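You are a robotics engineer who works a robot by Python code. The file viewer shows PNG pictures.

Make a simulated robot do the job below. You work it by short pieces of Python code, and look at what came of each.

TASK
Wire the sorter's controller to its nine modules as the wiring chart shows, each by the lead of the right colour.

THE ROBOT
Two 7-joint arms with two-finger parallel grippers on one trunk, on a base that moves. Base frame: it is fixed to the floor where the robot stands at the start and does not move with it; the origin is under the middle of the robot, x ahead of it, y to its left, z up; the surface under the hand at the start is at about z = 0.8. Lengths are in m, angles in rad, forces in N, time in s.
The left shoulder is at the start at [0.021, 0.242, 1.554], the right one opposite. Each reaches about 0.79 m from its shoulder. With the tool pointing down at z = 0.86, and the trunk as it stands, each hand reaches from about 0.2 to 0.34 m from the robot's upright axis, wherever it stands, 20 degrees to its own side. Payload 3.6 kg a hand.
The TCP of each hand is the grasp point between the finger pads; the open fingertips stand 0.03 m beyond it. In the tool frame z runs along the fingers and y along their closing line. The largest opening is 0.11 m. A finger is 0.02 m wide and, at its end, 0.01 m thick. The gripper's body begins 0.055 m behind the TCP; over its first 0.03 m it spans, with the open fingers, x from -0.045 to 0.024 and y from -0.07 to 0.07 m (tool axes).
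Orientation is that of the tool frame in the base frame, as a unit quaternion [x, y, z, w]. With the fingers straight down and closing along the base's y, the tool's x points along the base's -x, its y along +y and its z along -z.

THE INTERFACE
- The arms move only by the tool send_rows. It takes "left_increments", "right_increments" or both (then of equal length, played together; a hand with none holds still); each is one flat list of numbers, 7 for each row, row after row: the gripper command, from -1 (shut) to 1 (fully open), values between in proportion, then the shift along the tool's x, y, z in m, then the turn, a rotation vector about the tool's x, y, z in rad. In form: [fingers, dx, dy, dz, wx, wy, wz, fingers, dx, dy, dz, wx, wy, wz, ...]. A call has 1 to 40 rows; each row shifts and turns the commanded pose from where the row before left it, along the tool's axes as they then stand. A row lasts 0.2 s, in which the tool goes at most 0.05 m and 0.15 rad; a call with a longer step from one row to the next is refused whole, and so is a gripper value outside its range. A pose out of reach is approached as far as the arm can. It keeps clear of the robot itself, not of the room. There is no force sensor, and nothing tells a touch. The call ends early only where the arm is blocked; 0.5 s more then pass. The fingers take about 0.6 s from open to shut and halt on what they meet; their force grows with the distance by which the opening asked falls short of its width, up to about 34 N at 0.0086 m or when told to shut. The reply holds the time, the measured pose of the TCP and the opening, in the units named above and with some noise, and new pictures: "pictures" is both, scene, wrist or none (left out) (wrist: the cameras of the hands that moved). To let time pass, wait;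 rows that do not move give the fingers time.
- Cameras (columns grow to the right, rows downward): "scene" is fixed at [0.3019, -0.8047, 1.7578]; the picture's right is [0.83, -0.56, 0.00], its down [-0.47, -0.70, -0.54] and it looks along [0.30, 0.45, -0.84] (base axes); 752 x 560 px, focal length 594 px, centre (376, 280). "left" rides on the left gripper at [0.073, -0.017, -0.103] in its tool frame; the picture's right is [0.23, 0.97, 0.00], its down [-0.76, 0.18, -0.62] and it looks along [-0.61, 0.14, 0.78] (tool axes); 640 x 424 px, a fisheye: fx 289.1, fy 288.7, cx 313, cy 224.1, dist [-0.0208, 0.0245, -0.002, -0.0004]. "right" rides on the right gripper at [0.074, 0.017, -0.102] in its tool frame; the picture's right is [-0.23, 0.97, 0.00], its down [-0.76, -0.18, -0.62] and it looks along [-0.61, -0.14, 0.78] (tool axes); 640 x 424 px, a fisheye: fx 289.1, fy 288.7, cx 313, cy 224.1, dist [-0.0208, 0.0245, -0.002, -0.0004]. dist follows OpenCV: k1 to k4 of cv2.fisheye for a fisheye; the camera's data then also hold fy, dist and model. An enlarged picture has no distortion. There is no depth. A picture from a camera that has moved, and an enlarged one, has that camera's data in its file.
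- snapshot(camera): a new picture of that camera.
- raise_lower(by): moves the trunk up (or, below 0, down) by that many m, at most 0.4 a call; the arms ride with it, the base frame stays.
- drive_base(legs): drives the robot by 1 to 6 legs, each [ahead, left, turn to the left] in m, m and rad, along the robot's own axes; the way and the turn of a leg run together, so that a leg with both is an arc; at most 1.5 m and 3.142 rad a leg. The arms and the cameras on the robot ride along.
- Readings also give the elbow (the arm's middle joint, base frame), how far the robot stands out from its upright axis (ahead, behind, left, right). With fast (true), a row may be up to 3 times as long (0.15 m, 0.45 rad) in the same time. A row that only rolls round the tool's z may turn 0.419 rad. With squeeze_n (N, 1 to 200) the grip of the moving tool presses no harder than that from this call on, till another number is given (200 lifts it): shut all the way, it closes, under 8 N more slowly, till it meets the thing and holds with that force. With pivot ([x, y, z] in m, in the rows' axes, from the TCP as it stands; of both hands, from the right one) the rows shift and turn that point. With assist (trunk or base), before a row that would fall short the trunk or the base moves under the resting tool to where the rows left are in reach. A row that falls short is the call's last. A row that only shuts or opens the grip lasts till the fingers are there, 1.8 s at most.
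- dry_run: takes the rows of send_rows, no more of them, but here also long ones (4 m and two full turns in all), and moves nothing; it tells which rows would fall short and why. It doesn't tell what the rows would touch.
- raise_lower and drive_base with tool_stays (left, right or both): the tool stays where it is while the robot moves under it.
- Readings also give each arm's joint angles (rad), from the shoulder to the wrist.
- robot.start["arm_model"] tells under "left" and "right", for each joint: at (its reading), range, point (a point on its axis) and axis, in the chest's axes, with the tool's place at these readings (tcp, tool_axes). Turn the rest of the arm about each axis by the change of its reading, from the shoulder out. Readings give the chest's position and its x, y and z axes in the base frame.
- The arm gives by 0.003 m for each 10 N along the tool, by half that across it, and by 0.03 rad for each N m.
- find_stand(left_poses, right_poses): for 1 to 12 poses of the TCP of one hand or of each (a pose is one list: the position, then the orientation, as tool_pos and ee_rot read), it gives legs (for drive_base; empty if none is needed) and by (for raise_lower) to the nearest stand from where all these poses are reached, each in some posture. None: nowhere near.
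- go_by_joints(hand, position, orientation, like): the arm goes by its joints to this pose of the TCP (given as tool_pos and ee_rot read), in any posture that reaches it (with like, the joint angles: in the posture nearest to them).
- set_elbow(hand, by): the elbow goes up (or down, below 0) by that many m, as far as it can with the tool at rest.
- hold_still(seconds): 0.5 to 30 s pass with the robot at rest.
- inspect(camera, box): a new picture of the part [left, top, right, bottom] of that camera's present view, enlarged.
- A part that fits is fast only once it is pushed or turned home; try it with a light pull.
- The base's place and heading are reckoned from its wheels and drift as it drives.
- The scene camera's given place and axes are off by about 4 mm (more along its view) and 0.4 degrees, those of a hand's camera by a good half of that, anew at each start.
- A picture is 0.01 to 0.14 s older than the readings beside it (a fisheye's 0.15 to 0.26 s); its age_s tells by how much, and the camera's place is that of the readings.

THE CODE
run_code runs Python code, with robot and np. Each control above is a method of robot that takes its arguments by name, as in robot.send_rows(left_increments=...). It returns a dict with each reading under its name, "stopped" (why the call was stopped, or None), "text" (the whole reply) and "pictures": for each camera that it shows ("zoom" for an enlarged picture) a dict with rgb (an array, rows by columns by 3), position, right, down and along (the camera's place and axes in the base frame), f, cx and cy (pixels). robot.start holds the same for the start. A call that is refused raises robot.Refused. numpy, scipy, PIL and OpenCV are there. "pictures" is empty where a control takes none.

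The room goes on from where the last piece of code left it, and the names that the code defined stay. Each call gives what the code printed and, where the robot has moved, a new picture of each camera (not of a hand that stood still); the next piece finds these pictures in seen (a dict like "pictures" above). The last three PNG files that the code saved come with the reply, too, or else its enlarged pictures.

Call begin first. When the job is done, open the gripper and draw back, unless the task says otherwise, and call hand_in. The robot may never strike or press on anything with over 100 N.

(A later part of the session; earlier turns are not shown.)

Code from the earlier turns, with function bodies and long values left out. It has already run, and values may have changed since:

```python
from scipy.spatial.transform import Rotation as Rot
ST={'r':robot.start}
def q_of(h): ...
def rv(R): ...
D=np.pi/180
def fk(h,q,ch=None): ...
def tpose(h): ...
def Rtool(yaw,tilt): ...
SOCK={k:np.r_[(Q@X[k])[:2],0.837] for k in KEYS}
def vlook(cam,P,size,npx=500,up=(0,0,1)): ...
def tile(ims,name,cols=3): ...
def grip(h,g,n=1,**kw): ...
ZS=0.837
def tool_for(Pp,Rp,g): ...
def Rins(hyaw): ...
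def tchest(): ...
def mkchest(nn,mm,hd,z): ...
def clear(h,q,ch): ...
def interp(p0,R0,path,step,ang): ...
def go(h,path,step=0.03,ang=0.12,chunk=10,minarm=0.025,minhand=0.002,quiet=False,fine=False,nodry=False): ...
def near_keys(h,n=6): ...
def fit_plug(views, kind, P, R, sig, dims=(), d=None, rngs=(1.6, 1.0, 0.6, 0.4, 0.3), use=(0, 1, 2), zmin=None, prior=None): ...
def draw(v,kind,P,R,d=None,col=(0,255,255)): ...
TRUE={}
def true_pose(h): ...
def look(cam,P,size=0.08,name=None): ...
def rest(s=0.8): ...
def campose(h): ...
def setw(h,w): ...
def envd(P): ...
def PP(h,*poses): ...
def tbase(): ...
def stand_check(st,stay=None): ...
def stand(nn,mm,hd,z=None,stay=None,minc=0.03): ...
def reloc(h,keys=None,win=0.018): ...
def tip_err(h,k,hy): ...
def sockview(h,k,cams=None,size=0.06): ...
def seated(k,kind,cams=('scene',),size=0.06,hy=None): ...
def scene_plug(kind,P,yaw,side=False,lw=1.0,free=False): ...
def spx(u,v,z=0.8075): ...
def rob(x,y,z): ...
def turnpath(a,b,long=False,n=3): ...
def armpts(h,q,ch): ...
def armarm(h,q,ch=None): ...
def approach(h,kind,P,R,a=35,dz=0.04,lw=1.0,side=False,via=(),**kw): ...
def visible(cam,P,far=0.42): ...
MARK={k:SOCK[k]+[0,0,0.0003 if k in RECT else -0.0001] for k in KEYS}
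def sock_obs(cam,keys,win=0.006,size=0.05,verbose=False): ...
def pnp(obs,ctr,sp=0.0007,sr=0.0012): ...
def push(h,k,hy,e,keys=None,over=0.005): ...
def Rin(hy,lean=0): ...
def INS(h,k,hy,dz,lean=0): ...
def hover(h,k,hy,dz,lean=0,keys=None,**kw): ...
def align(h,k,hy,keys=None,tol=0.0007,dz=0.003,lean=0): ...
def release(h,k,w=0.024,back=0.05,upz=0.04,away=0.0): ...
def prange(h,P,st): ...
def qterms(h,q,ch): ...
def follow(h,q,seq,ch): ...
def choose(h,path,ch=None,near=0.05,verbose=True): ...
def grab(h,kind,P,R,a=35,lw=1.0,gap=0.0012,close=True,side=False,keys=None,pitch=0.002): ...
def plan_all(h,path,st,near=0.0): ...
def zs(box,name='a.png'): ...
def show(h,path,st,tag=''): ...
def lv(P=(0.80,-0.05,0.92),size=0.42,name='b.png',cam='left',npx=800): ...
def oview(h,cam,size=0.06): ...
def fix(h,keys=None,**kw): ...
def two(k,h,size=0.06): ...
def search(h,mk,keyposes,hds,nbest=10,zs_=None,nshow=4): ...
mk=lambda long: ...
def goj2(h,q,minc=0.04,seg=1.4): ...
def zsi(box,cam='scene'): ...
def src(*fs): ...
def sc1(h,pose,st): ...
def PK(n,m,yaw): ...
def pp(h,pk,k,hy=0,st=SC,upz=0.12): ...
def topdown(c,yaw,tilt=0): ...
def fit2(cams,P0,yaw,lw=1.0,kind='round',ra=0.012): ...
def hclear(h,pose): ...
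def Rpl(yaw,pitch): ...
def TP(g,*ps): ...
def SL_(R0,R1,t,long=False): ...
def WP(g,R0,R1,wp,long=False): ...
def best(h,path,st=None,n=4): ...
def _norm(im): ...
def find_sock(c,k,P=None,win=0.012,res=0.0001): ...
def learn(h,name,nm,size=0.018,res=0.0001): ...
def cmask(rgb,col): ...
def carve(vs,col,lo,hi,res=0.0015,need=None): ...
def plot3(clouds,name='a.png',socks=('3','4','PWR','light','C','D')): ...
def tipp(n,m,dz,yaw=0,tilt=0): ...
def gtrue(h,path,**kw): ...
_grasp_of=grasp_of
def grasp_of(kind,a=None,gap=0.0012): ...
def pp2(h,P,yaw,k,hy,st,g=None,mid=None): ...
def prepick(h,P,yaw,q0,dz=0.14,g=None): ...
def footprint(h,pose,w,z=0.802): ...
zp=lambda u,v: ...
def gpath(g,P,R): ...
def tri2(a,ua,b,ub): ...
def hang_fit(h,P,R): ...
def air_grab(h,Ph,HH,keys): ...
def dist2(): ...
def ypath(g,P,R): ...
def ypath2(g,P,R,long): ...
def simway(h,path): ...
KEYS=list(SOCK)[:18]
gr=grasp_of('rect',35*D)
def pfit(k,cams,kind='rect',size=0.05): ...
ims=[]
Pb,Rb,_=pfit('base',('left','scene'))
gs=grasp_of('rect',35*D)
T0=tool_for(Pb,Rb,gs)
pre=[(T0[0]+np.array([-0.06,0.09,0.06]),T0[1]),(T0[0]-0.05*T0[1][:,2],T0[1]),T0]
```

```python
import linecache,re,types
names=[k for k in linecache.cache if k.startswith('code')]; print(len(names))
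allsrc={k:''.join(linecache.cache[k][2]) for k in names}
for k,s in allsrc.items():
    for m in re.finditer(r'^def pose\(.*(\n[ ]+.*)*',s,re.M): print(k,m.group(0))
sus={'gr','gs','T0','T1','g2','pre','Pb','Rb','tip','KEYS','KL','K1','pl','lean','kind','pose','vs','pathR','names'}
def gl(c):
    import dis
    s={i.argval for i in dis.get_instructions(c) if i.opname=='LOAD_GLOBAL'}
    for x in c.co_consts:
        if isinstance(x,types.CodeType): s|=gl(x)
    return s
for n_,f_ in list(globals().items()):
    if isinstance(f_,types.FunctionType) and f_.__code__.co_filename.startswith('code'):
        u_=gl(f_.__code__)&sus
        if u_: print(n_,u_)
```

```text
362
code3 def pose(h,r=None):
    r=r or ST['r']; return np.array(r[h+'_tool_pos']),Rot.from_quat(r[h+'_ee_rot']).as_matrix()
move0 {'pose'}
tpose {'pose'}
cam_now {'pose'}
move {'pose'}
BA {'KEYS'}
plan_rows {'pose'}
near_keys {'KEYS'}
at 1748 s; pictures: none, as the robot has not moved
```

```python
def pose(h,r=None):
    r=r or ST['r']; return np.array(r[h+'_tool_pos']),Rot.from_quat(r[h+'_ee_rot']).as_matrix()
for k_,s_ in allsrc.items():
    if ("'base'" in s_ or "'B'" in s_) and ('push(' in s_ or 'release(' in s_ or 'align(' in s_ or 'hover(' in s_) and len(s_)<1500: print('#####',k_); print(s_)
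simway('left',pre)
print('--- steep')
g2=grasp_of('rect',12*D); T1=tool_for(SOCK['base'],Rins(0),g2); print(g2[0],hclear('left',T1))
simway('left',[(T1[0]+[-0.03,0,0.12],T1[1]),T1])
```

```text
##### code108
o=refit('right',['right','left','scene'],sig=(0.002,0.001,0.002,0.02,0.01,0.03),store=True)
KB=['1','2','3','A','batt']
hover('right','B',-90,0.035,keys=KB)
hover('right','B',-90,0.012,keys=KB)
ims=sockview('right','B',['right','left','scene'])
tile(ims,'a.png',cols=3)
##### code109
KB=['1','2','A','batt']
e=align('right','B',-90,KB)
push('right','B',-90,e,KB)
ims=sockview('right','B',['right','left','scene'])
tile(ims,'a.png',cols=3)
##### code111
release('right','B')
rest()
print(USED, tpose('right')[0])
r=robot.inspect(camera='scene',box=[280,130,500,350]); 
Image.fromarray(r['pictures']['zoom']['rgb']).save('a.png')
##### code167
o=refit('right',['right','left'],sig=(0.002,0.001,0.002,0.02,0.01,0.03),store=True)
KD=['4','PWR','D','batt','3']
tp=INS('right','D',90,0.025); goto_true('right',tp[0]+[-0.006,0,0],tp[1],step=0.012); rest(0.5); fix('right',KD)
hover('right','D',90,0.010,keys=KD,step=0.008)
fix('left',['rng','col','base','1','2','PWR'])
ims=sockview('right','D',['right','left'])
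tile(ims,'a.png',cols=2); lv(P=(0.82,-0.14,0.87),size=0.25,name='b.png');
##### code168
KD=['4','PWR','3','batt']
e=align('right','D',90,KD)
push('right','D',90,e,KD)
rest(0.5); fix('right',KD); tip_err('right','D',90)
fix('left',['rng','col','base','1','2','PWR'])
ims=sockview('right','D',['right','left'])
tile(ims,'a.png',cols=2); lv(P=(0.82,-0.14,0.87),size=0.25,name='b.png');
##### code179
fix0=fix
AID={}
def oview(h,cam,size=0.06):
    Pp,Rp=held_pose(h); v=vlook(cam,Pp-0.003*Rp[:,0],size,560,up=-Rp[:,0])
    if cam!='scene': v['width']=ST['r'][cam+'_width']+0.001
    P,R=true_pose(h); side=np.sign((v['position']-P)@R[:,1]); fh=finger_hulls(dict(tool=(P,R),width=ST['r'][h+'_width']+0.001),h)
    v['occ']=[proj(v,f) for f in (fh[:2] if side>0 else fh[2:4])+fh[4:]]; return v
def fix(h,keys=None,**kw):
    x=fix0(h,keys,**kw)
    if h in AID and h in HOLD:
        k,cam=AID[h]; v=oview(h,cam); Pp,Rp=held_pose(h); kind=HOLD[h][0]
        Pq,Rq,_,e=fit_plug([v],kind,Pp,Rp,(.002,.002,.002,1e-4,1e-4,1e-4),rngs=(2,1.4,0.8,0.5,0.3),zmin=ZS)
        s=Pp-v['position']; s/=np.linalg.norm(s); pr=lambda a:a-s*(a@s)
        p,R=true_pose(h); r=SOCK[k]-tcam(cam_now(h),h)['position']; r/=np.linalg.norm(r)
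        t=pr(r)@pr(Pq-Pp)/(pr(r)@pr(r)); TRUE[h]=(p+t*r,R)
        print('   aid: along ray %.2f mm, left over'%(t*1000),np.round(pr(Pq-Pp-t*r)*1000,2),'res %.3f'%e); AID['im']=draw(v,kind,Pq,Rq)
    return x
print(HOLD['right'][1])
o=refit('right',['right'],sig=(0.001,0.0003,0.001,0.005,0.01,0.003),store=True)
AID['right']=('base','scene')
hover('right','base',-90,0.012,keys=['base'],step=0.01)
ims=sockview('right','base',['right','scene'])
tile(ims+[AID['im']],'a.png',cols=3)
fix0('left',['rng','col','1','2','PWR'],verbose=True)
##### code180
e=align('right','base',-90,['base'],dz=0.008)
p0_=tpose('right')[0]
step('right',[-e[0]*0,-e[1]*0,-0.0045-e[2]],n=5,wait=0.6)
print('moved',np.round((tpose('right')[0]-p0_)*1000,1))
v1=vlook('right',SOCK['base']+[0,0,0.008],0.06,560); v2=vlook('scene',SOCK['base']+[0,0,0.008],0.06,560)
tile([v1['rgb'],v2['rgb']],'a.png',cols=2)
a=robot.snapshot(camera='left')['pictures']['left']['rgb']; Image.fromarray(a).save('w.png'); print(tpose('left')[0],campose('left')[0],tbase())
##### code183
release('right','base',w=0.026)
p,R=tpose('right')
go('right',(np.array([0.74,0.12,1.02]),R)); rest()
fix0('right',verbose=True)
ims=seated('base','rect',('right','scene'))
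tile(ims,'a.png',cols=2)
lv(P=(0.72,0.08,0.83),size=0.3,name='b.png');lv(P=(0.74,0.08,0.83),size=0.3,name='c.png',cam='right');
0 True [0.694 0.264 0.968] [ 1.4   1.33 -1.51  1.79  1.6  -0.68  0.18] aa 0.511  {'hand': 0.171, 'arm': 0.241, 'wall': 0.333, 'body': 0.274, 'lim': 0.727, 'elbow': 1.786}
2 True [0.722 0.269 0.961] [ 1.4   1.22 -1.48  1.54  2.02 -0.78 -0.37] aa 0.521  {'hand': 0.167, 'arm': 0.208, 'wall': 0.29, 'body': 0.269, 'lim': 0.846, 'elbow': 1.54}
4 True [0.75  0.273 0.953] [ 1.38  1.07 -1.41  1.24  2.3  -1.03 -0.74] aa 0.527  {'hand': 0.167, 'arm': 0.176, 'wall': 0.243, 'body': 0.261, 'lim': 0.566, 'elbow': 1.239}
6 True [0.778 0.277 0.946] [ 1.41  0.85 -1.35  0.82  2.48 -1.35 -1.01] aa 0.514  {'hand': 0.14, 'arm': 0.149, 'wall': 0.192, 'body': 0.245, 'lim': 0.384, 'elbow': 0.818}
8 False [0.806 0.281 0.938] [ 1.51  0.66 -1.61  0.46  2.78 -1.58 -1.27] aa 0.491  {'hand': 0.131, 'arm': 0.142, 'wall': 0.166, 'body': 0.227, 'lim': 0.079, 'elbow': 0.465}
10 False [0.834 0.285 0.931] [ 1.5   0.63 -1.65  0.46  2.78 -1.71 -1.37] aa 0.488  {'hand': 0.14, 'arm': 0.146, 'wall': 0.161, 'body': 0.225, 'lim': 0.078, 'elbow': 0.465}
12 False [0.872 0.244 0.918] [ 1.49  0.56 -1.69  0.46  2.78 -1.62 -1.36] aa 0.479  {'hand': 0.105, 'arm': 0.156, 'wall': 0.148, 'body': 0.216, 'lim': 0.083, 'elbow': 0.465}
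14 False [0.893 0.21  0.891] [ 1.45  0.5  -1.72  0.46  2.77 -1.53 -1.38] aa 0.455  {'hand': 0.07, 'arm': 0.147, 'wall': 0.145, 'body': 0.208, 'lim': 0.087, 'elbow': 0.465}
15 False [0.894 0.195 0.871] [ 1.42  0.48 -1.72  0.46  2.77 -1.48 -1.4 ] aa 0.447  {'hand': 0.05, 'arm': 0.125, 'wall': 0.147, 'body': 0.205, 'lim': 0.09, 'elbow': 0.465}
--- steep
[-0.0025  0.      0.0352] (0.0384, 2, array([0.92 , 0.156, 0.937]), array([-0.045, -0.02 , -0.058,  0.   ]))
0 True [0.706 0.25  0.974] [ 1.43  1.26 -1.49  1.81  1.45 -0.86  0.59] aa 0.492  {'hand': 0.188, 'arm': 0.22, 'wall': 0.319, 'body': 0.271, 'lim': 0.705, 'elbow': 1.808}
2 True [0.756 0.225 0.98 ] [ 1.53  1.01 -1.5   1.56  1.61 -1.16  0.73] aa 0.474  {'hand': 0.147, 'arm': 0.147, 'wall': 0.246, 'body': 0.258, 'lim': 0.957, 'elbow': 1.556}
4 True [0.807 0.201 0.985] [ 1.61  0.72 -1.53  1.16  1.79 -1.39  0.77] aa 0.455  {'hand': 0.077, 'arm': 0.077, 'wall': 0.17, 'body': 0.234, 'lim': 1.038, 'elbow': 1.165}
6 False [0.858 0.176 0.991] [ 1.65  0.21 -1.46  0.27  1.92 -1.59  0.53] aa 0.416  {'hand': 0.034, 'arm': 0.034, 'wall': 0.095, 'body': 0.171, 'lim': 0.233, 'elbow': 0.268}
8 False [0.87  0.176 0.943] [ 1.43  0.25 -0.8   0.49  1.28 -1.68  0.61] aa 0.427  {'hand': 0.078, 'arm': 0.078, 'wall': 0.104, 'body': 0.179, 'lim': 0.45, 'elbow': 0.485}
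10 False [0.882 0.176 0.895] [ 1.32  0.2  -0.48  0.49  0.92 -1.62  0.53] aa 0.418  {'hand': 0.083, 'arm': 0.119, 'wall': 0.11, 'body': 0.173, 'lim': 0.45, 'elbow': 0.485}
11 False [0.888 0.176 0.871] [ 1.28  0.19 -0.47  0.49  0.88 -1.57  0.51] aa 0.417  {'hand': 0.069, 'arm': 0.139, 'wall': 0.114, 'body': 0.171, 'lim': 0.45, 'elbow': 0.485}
at 1748 s; pictures: none, as the robot has not moved
```

```python
for k_ in ['code175','code176','code177','code178','code181','code182']: print('#####',k_); print(allsrc[k_][:1800])
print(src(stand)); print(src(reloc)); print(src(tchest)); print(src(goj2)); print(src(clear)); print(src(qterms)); print(tbase(),tchest())
```

```text
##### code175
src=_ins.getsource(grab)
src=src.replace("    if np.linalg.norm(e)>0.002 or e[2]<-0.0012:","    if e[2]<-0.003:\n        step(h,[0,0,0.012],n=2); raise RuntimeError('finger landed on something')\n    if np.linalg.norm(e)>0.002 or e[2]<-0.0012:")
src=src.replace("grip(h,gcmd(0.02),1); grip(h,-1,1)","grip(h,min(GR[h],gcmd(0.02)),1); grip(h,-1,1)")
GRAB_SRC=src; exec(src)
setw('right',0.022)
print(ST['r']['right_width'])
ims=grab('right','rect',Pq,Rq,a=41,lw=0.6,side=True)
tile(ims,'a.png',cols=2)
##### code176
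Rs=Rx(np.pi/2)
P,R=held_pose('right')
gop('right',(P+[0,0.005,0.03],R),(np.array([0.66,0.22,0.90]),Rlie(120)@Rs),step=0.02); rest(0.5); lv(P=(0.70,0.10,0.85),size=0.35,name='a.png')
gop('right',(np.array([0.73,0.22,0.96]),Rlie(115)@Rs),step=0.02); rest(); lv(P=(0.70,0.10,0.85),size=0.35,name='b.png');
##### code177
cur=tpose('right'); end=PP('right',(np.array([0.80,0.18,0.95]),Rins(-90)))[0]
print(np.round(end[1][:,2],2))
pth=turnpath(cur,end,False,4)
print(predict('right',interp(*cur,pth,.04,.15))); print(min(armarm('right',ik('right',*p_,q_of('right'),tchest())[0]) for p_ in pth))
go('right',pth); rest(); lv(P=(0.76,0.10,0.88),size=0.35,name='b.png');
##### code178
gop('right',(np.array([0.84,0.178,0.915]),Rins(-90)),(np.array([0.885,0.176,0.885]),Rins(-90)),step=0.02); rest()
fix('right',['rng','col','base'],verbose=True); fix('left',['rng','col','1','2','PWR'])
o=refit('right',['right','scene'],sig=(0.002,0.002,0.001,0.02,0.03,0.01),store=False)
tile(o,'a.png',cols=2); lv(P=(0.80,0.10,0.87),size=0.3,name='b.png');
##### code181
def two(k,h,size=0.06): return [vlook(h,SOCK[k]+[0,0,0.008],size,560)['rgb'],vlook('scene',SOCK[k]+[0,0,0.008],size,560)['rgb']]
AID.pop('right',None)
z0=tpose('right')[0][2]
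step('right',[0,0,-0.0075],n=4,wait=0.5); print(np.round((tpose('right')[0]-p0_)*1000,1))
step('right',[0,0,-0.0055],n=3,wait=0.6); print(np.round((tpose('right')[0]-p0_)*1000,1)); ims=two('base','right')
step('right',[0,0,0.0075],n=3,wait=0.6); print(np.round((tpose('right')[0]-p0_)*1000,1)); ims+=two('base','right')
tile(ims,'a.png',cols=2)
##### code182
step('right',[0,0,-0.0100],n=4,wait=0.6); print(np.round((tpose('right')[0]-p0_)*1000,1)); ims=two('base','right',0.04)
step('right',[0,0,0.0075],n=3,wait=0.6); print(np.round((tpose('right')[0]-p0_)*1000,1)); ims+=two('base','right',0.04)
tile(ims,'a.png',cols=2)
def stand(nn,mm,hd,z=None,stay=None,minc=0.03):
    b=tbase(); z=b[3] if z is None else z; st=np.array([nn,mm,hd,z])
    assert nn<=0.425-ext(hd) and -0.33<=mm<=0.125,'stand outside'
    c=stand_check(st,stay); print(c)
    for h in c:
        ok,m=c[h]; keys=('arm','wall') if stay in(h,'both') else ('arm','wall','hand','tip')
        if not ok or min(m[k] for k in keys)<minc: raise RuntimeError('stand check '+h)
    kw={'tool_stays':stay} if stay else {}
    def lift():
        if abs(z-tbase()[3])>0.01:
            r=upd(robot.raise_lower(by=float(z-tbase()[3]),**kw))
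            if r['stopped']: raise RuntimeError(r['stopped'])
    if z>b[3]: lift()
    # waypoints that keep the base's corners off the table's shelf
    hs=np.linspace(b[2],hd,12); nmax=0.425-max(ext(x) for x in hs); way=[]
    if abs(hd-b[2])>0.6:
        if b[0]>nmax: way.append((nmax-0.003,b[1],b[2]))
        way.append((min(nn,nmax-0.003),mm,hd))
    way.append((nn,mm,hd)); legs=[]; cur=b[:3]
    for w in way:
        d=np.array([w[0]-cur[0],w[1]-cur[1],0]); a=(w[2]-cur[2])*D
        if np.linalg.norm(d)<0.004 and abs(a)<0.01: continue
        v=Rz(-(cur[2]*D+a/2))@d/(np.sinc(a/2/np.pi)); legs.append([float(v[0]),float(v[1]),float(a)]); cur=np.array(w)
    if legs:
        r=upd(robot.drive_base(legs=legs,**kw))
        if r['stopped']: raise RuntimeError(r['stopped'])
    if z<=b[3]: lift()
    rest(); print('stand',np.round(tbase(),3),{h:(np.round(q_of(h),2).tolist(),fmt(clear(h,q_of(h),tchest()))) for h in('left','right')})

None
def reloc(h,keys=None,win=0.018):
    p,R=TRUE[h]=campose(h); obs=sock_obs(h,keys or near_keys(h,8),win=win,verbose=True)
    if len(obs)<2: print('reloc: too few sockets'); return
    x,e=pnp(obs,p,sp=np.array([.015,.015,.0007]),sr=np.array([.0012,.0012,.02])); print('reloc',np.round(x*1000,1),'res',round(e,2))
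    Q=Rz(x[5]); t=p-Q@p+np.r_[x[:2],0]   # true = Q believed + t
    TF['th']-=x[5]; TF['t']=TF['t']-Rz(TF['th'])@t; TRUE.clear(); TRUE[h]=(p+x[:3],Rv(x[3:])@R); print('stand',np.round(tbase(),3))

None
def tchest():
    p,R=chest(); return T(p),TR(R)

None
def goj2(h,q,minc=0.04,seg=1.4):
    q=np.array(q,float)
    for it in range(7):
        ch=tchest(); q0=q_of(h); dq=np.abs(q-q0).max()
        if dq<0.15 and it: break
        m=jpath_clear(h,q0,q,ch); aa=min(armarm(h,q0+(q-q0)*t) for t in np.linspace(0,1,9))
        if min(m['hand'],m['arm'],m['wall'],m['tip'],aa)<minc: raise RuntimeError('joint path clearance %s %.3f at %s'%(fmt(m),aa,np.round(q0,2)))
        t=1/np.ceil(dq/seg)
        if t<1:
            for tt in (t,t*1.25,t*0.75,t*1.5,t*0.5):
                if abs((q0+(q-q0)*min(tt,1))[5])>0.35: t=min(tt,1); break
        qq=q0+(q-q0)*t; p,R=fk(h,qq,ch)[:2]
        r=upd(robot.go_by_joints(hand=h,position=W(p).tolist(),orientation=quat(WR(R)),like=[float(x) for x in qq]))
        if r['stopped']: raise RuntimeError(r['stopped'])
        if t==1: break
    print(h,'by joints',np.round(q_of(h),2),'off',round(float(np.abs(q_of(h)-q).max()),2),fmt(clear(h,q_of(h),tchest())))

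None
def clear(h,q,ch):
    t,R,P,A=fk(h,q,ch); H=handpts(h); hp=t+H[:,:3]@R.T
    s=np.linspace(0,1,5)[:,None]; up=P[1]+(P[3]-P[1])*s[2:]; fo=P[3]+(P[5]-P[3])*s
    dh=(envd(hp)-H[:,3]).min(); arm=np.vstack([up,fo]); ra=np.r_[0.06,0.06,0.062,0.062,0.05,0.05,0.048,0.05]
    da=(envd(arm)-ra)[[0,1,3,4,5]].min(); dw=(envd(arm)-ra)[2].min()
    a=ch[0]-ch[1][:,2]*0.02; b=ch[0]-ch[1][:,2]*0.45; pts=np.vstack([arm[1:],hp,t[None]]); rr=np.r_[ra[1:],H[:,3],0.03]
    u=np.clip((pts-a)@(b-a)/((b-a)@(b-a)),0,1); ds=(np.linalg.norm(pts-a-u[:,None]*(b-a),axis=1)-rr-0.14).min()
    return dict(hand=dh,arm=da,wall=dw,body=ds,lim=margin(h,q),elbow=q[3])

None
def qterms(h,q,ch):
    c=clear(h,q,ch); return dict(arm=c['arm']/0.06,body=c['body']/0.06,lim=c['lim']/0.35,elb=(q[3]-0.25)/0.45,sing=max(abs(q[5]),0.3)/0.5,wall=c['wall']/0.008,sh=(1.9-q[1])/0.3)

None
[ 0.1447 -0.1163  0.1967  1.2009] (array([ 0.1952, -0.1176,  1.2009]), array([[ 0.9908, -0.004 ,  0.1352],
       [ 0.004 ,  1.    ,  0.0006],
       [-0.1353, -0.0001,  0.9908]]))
at 1748 s; pictures: none, as the robot has not moved
```

```python
def scanstand(h,path,sts):
    out=[]
    for st in sts:
        ch=mkchest(*st); q=q_of(h); p0,R0=fk(h,q,ch)[:2]
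        s,qe=follow(h,q,interp(p0,R0,path,0.04,0.15),ch); out.append((s,st,np.round(qe,2)))
    out.sort(key=lambda a:-a[0][0])
    for o in out[:5]: print(o)
sts=[(0.18,m_,0,z_) for m_ in (-0.1,-0.03,0.04,0.11) for z_ in (1.12,1.16,1.2)]
for a_,hy_ in ((35,-90),(20,-90),(12,0)):
    Tg=tool_for(SOCK['base'],Rin(hy_,3 if hy_ else 0),grasp_of('rect',a_*D)); print('a',a_,'hy',hy_,hclear('left',Tg))
    scanstand('left',[(Tg[0]-0.08*Tg[1][:,2]+[-0.04,0,0.02],Tg[1]),(Tg[0]-0.05*Tg[1][:,2],Tg[1]),Tg],sts)
```

```text
a 35 hy -90 (0.0067, 2, array([0.951, 0.244, 0.906]), array([ 0.021,  0.058, -0.055,  0.   ]))
((-1, 'fail', 0.62), (0.18, -0.1, 0, 1.12), array([ 1.76,  0.41, -1.56,  0.14,  2.83, -2.06, -1.14]))
((-1, 'fail', 0.62), (0.18, -0.1, 0, 1.16), array([ 1.66,  0.56, -1.61,  0.46,  2.79, -1.82, -1.16]))
((-1, 'fail', 0.54), (0.18, -0.1, 0, 1.2), array([ 1.55,  0.41, -1.59,  0.11,  2.83, -1.81, -1.26]))
((-1, 'fail', 0.69), (0.18, -0.03, 0, 1.12), array([ 1.74,  0.43, -1.65,  0.46,  2.79, -1.74, -1.08]))
((-1, 'fail', 0.62), (0.18, -0.03, 0, 1.16), array([ 1.63,  0.35, -1.37,  0.27,  2.59, -1.86, -1.12]))
a 20 hy -90 (0.0074, 2, array([0.951, 0.228, 0.919]), array([ 0.021,  0.058, -0.055,  0.   ]))
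((-1, 'fail', 0.69), (0.18, -0.1, 0, 1.12), array([ 1.72,  0.44, -1.31,  0.47,  2.3 , -1.91, -0.94]))
((-1, 'fail', 0.62), (0.18, -0.1, 0, 1.16), array([ 1.7 ,  0.33, -1.42,  0.19,  2.39, -1.9 , -1.11]))
((-1, 'fail', 0.62), (0.18, -0.1, 0, 1.2), array([ 1.61,  0.48, -1.56,  0.53,  2.42, -1.69, -1.06]))
((-1, 'fail', 0.77), (0.18, -0.03, 0, 1.12), array([ 1.66,  0.3 , -1.21,  0.46,  2.14, -1.84, -0.87]))
((-1, 'fail', 0.69), (0.18, -0.03, 0, 1.16), array([ 1.67,  0.16, -1.38,  0.12,  2.3 , -1.8 , -1.09]))
a 12 hy 0 (0.0384, 2, array([0.92 , 0.156, 0.937]), array([-0.045, -0.02 , -0.058,  0.   ]))
((0.87, 'elb', 0.89), (0.18, -0.1, 0, 1.12), array([ 1.64,  0.37, -1.5 ,  0.64,  1.87, -1.54,  0.74]))
((0.87, 'elb', 0.9), (0.18, -0.03, 0, 1.12), array([ 1.65,  0.25, -1.51,  0.64,  1.85, -1.55,  0.87]))
((0.54, 'elb', 0.92), (0.18, 0.04, 0, 1.12), array([ 1.66,  0.06, -1.52,  0.49,  1.85, -1.55,  0.91]))
((-0.03, 'elb', 0.89), (0.18, -0.1, 0, 1.16), array([ 1.56,  0.17, -1.48,  0.24,  1.86, -1.43,  0.48]))
((-0.08, 'elb', 0.9), (0.18, -0.03, 0, 1.16), array([ 1.56,  0.04, -1.49,  0.22,  1.84, -1.43,  0.59]))
at 1748 s; pictures: none, as the robot has not moved
```

```python
zs_=[]
for k_,s_ in allsrc.items():
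    zs_+=re.findall(r'(?<![a-z_])stand\(([^)]*)\)',s_)
print(zs_); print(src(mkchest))
sts=[(n_,m_,0,z_) for n_ in (0.145,0.18) for m_ in (-0.116,-0.05) for z_ in (1.06,1.09,1.12,1.15)]
for a_ in (15,20):
    Tg=tool_for(SOCK['base'],Rins(0),grasp_of('rect',a_*D)); print('a',a_,hclear('left',Tg))
    scanstand('left',[(Tg[0]+[-0.08,0.03,0.10],Tg[1]),(Tg[0]-0.05*Tg[1][:,2],Tg[1]),Tg],sts)
```

```text
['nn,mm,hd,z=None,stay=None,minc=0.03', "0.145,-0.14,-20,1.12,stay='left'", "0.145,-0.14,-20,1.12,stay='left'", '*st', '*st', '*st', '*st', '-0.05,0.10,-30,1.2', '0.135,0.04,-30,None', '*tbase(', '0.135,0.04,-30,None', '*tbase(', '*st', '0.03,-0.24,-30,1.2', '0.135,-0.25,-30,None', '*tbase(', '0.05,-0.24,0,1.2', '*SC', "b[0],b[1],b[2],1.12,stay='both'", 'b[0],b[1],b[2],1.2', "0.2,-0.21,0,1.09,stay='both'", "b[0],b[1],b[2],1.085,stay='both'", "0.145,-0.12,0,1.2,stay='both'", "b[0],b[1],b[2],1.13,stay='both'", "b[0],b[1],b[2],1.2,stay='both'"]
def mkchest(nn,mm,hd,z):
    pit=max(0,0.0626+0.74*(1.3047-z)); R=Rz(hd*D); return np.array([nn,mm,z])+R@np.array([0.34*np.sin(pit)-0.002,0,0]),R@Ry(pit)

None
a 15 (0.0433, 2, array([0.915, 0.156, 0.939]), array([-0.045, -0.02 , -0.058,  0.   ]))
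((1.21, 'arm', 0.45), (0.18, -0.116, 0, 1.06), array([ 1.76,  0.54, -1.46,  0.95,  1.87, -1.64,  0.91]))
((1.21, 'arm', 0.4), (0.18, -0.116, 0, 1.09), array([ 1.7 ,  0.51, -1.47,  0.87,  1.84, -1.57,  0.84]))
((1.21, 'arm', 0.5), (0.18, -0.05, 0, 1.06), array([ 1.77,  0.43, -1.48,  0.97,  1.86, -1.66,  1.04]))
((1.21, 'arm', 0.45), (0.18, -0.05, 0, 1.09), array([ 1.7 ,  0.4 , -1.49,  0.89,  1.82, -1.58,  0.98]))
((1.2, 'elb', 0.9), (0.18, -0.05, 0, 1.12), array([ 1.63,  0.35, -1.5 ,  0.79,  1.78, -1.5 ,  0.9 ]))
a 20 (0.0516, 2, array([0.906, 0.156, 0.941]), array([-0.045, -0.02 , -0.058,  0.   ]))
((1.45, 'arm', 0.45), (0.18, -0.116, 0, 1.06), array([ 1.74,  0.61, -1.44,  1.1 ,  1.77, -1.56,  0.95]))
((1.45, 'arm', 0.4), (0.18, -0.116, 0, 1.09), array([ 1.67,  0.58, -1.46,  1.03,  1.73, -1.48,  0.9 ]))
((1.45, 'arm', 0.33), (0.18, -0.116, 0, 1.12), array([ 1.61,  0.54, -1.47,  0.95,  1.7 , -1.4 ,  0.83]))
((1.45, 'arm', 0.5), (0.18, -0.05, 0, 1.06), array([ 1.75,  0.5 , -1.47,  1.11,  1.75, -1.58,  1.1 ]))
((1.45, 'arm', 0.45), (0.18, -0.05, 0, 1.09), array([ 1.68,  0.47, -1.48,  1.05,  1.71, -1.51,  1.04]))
at 1748 s; pictures: none, as the robot has not moved
```

```python
Tg=tool_for(SOCK['base'],Rins(0),grasp_of('rect',20*D))
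b=tbase()
scanstand('left',[(Tg[0]+[-0.08,0.03,0.10],Tg[1]),(Tg[0]-0.05*Tg[1][:,2],Tg[1]),Tg],[(b[0],b[1],b[2],1.09),(0.175,b[1],b[2],1.09)])
go('left',[(np.array([0.70,0.24,1.0]),Rtool(0,25))],quiet=True)
print(stand_check((b[0],b[1],b[2],1.09),'both'))
```

```text
((1.45, 'arm', 0.4), (0.175, np.float64(-0.11634670415588465), np.float64(0.1966897819806327), 1.09), array([ 1.67,  0.56, -1.46,  0.98,  1.74, -1.47,  0.87]))
((0.91, 'elb', 0.91), (np.float64(0.14467552375404658), np.float64(-0.11634670415588465), np.float64(0.1966897819806327), 1.09), array([ 1.69,  0.4 , -1.45,  0.66,  1.77, -1.43,  0.68]))
{'left': (True, {'hand': 0.17, 'arm': 0.17, 'wall': 0.289, 'body': 0.266, 'lim': 0.668, 'elbow': 1.78, 'tip': 0.097}), 'right': (True, {'hand': 0.228, 'arm': 0.231, 'wall': 0.375, 'body': 0.225, 'lim': 0.238, 'elbow': 2.211, 'tip': 0.12})}
at 1749 s; pictures: scene, left
```

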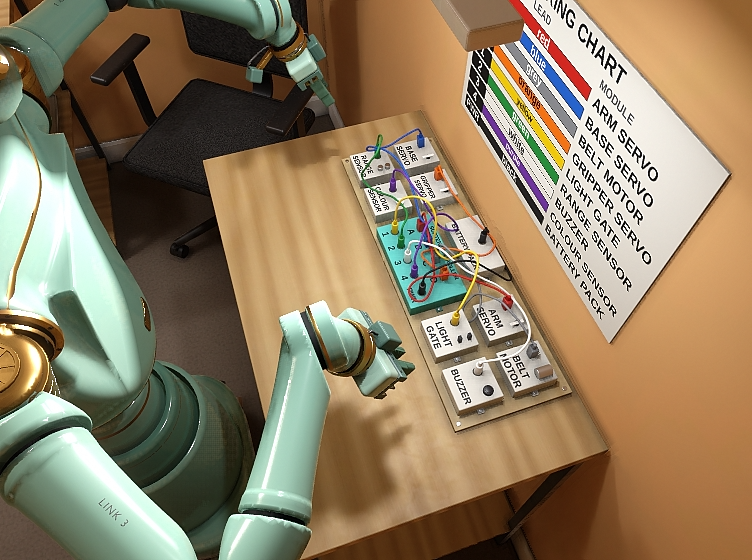

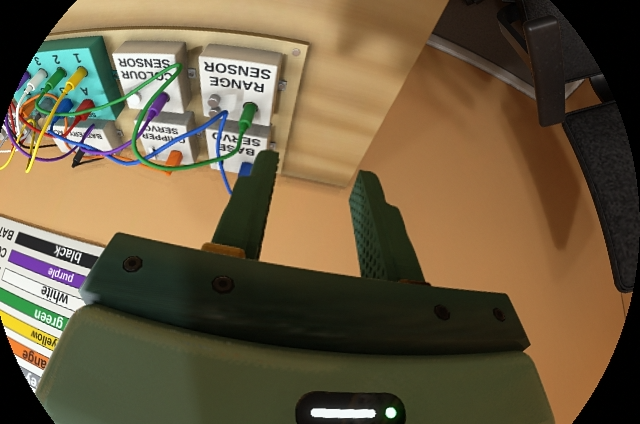

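```python
go('right',[(np.array([0.68,-0.40,1.0]),Rtool(10,35))],quiet=True)
stand(0.175,b[1],b[2],1.09,stay='both')
reloc('left',['r1','r2','r3','r4','c1','c2','c3','c4','d1'])
print(tpose('left')[0],campose('left')[0])
```

```text
{'left': (True, {'hand': 0.17, 'arm': 0.17, 'wall': 0.289, 'body': 0.266, 'lim': 0.543, 'elbow': 1.798, 'tip': 0.097}), 'right': (True, {'hand': 0.222, 'arm': 0.226, 'wall': 0.336, 'body': 0.258, 'lim': 0.288, 'elbow': 2.05, 'tip': 0.101})}
stand [ 0.179 -0.118  0.197  1.092] {'left': ([1.93, 1.28, -1.42, 2.04, 1.96, -1.76, 1.3], {'hand': 0.171, 'arm': 0.171, 'wall': 0.29, 'body': 0.274, 'lim': 0.474, 'elbow': 2.039}), 'right': ([1.75, 1.26, -1.23, 2.29, 1.77, -1.65, 1.36], {'hand': 0.222, 'arm': 0.227, 'wall': 0.336, 'body': 0.245, 'lim': 0.223, 'elbow': 2.29})}
r1 0.99 [ 0.7 -1.1]; r2 1.0 [ 0.7 -1.3]; r3 1.0 [ 0.6 -1.2]; r4 0.99 [ 0.8 -1.1]; c1 0.79 [ 1.  -1.5]; c2 1.0 [ 1.1 -1.6]; c3 0.99 [ 0.9 -1.5]; c4 1.0 [ 1.1 -1.6]; 
reloc [ 0.   1.1 -0.6  0.6  0.2 -2.8] res 0.05
stand [ 0.178 -0.116  0.034  1.092]
[0.6995 0.2412 0.9993] [0.6998 0.2399 0.9979]
at 1754 s; pictures: scene, right, 5018_zoom.png, 5019_zoom.png, 5020_zoom.png
```

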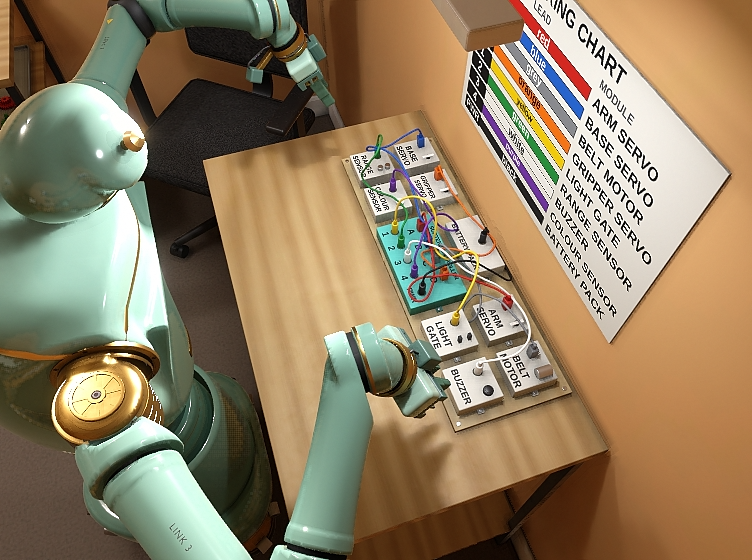

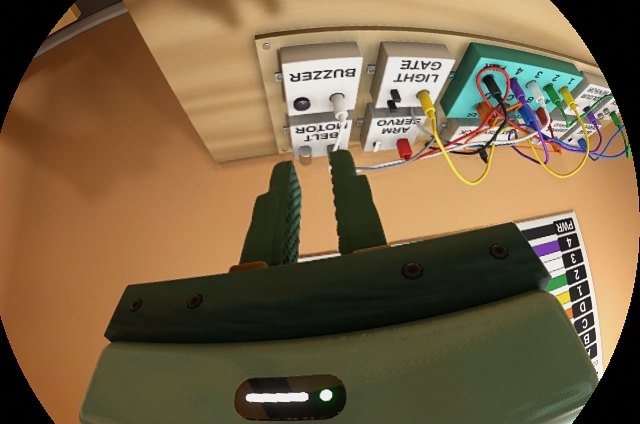

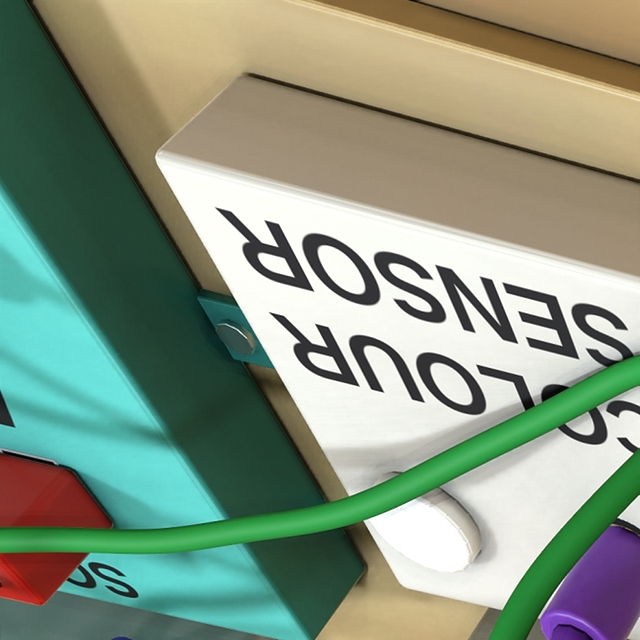

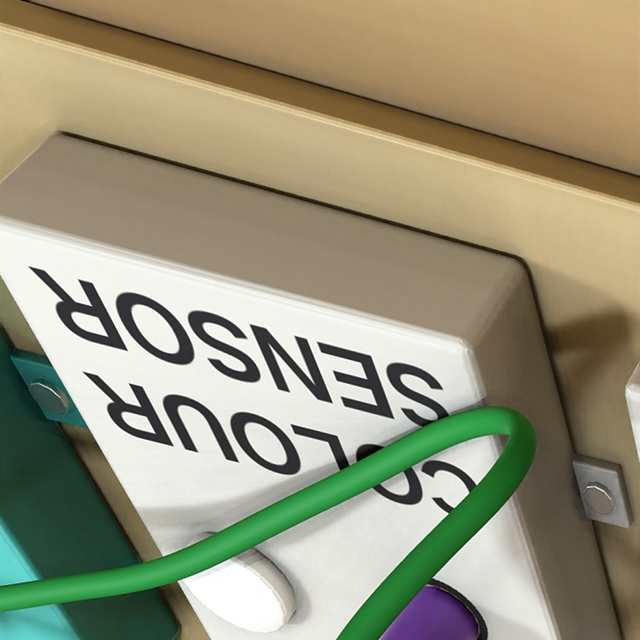

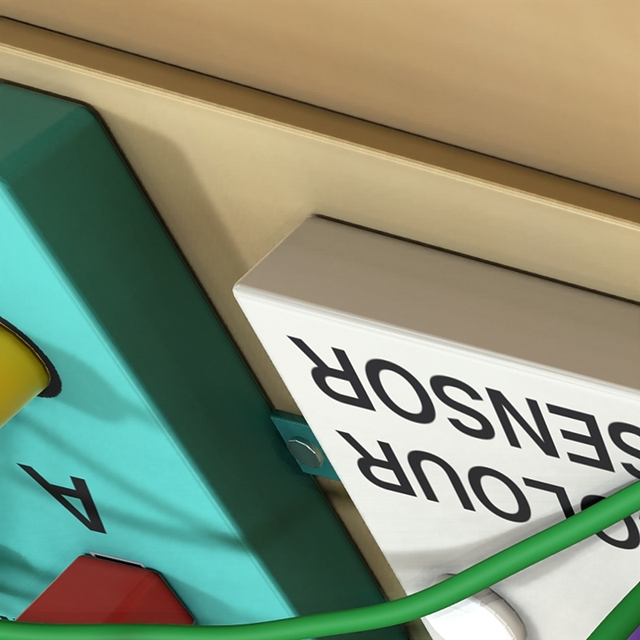

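```python
Rpl=Rin(0,5.1); g2=grasp_of('rect',16*D); g2=(g2[0]+0.005*g2[1][:,0]-0.001*g2[1][:,2],g2[1])
Pb=SOCK['base']+[-0.0002,0,0.0014]
Tg=tool_for(Pb,Rpl,g2); print(Tg[0],Tg[1][:,2])
setw('left',0.036)
pth=[(np.array([0.78,0.20,1.0]),Tg[1]),(Tg[0]-0.075*Tg[1][:,2],Tg[1])]
go('left',pth,step=0.02); rest(0.8)
KR=['r1','r2','r3','r4','c1','c2','c3','c4']; fix('left',KR,verbose=True)
tile([vlook('left',SOCK['base']+[0,0,0.02],0.12,560),vlook('scene',SOCK['base']+[-0.04,0,0.05],0.25,560)],'a.png')
```

```text
[0.8811 0.1759 0.8762] [ 0.36  -0.    -0.933]
left err mm [ 3.3 -1.1 -0.3] deg [ 0.3   0.09 -0.05] q [ 1.8   0.72 -1.43  1.33  1.82 -1.67  1.11] {'hand': 0.081, 'arm': 0.09, 'wall': 0.121, 'body': 0.237, 'lim': 1.04, 'elbow': 1.328}

fix: no socket seen
at 1758 s; pictures: scene, left, a.png
```

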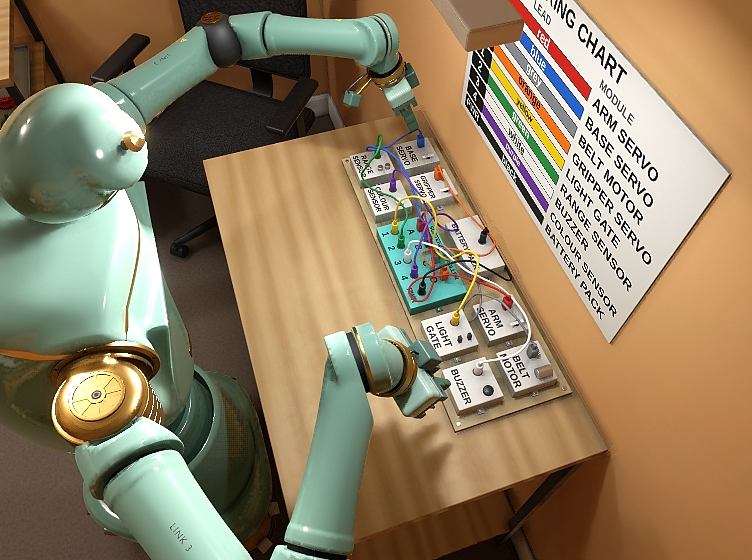

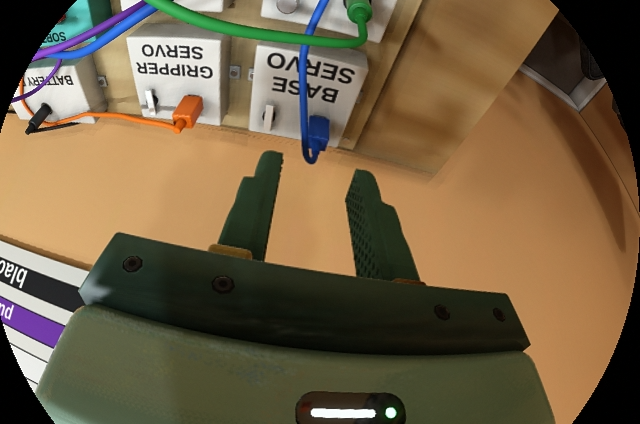

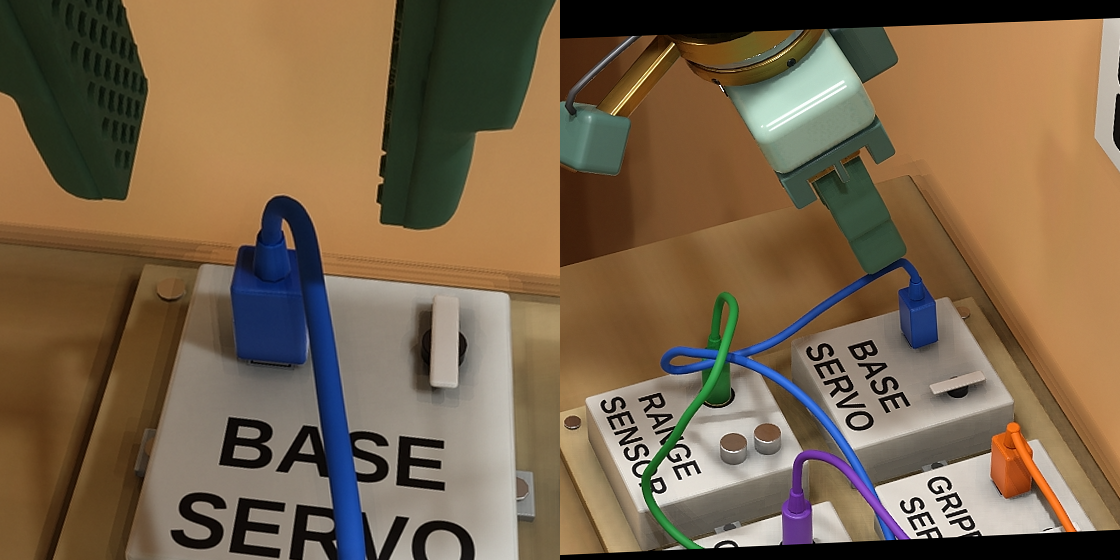

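```python
TRUE['left']=campose('left')
new={'s1':(0.8697,0.180),'s2':(0.8697,0.146),'s3':(0.8505,0.183),'s4':(0.8505,0.140),'g1':(0.8697,0.078),'g2':(0.8697,0.04),'g3':(0.8505,0.078),'g4':(0.8505,0.04)}
ims=[learn('left',k_,nm) for k_,nm in new.items()]
tile([np.dstack([i]*3) if i.ndim==2 else i for i in ims],'a.png',4)
off={}
for k_ in new:
    c=look('scene',SOCK[k_],0.05); X_,sc,im=find_sock(c,k_,P=MARK[k_],win=0.005); print(k_,round(sc,2),np.round((X_-MARK[k_])*1000,2)); off[k_]=(X_-MARK[k_],sc)
```

```text
s1 1.0 [ 1.33 -1.31  0.  ]
s2 1.0 [ 1.36 -1.31  0.  ]
s3 1.0 [ 1.29 -1.37  0.  ]
s4 0.99 [ 1.36 -1.37  0.  ]
g1 0.99 [ 1.44 -1.35  0.  ]
g2 0.99 [ 1.44 -1.34  0.  ]
g3 1.0 [ 1.38 -1.4   0.  ]
g4 0.89 [ 1.43 -1.39  0.  ]
at 1758 s; pictures: a.png
```

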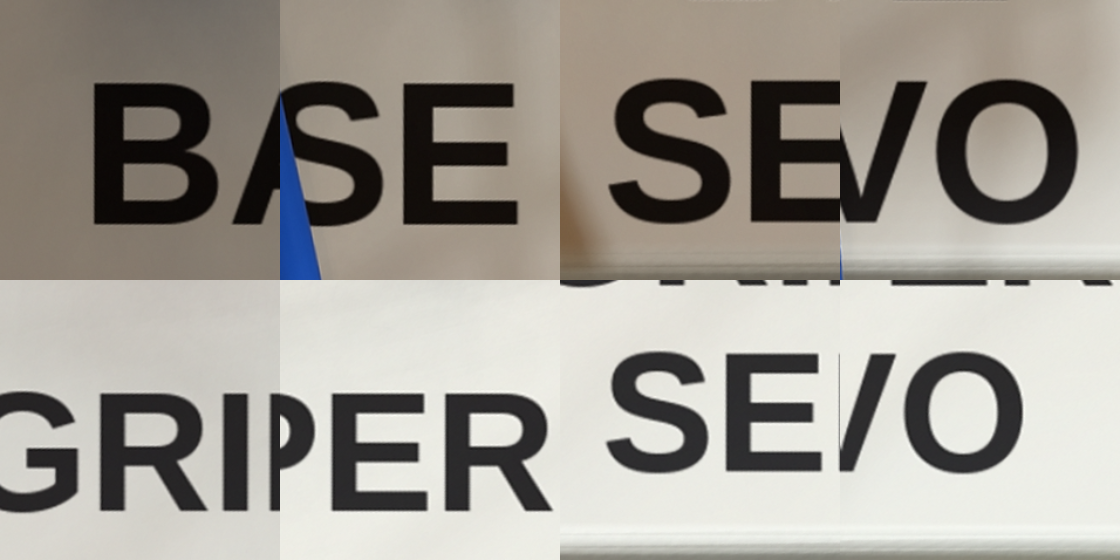

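```python
for k_ in new: SOCK[k_]=MARK[k_]=MARK[k_]+np.array([0.00137,-0.00135,0])
KS=list(new); fix('left',KS)
Pb,Rb,vs=pfit('base',('left','scene'))
Tg=tool_for(Pb,Rpl,g2)
gtrue('left',[(Tg[0]-0.03*Tg[1][:,2],Tg[1])],step=0.01); rest(0.8); fix('left',KS); print(np.round((true_pose('left')[0]-(Tg[0]-0.03*Tg[1][:,2]))*1000,1))
tile([vlook('left',SOCK['base']+[0,0,0.02],0.09,560),vlook('scene',SOCK['base']+[-0.05,0,0.05],0.25,560)],'a.png')
```

```text
fix left ['s1', 's2', 's3', 's4', 'g1', 'g2', 'g3', 'g4'] [ 1.4 -1.3 -0.1 -0.4 -0.2 -0.1] res 0.03
base off mm [-0.21 -0.33  1.62] turn deg [-0.5 -5.5 -0.7] res 0.046
left err mm [-0.8  0.2 -1.5] deg [0.22 0.12 0.02] q [ 1.73  0.69 -1.42  1.25  1.74 -1.57  1.04] {'hand': 0.068, 'arm': 0.128, 'wall': 0.108, 'body': 0.233, 'lim': 1.092, 'elbow': 1.255}
fix left ['s1', 's2', 's3', 's4', 'g1', 'g2', 'g3', 'g4'] [ 1.  -3.7  0.4 -0.1 -0.2 -0.4] res 0.03
[-0.4  0.1  0.3]
at 1760 s; pictures: scene, left, a.png
```

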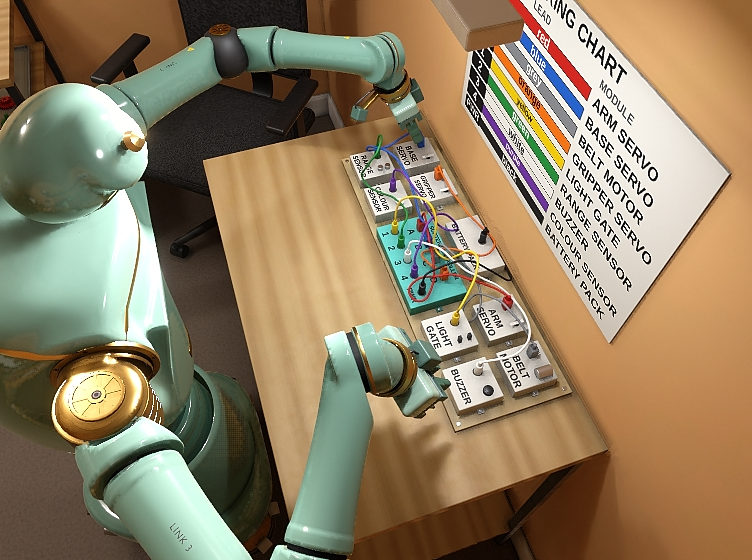

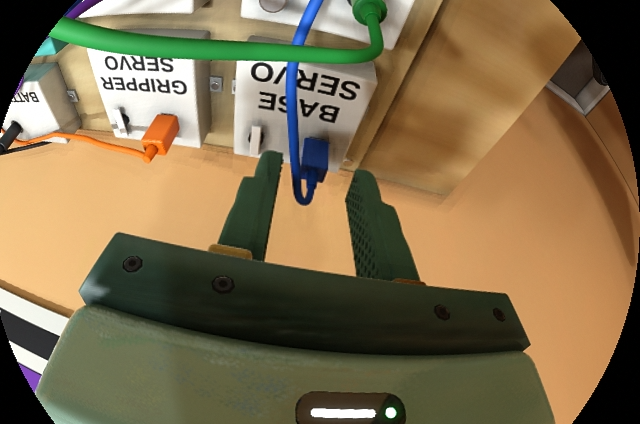

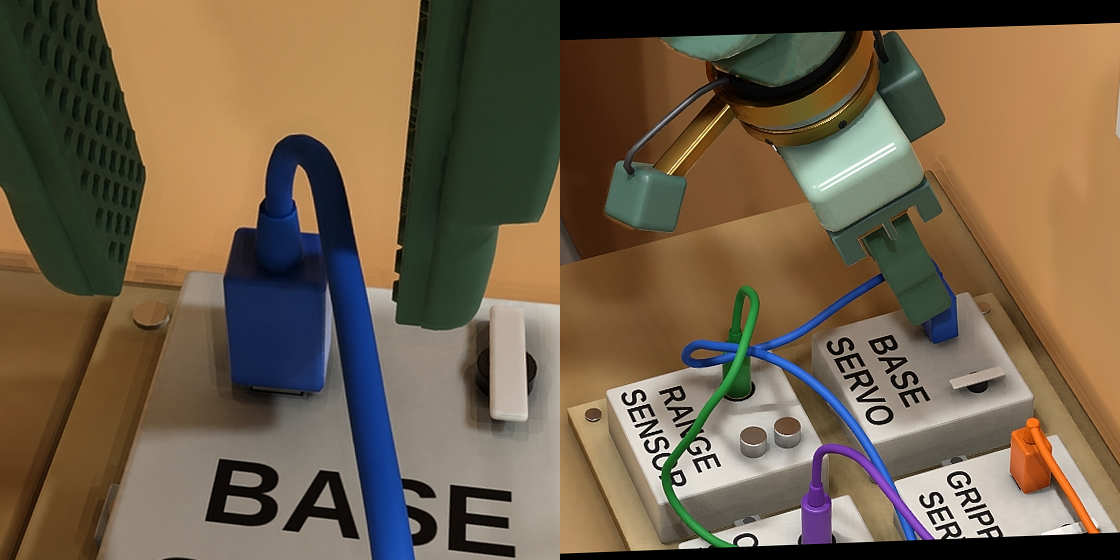

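```python
setw('left',0.028)
gtrue('left',[Tg],step=0.008); rest(0.8); fix('left',KS); d_=true_pose('left')[0]-Tg[0]; print(np.round(d_*1000,1))
if abs(d_[1])>0.0008:
    gtrue('left',[Tg],step=0.008,quiet=True); rest(0.8); fix('left',KS); d_=true_pose('left')[0]-Tg[0]; print(np.round(d_*1000,1))
ims=[vlook('left',SOCK['base']+[0,0,0.014],0.06,560)]
if np.linalg.norm(d_)<0.003:
    setw('left',0.02); rest(0.5); grip('left',-1,2); rest(); fix('left',KS); print('width',ST['r']['left_width'])
    Pb,Rb,vs=pfit('base',('left',))
    ims+=[draw(vs[0],'rect',Pb,Rb)]
ims+=[vlook('scene',SOCK['base']+[0,0,0.014],0.06,560),vlook('scene',SOCK['base']+[-0.05,0,0.05],0.25,560)]
tile(ims,'a.png',2)
```

```text
left err mm [ 1.2 -1.5  1.2] deg [-0.03  0.04 -0.11] q [ 1.68  0.64 -1.42  1.16  1.69 -1.5   0.97] {'hand': 0.056, 'arm': 0.132, 'wall': 0.095, 'body': 0.227, 'lim': 1.042, 'elbow': 1.161}
fix left ['s1', 's2', 's3', 'g1'] [ 1.  -2.  -0.3 -0.1 -0.   0. ] res 0.03
[ 1.4 -2.7 -0.3]
fix left ['s1', 's3'] [ 0.9 -0.6 -0.  -0.   0.  -0. ] res 0.03
[-0.7 -0.5 -0.3]
fix left ['s1', 's2', 's3'] [ 1.  -0.6 -0.1  0.   0.  -0.2] res 0.02
width 0.0148
base off mm [ 0.17 -0.36  1.  ] turn deg [ 0.7 -1.1  0.5] res 0.020
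at 1767 s; pictures: scene, left, a.png
```

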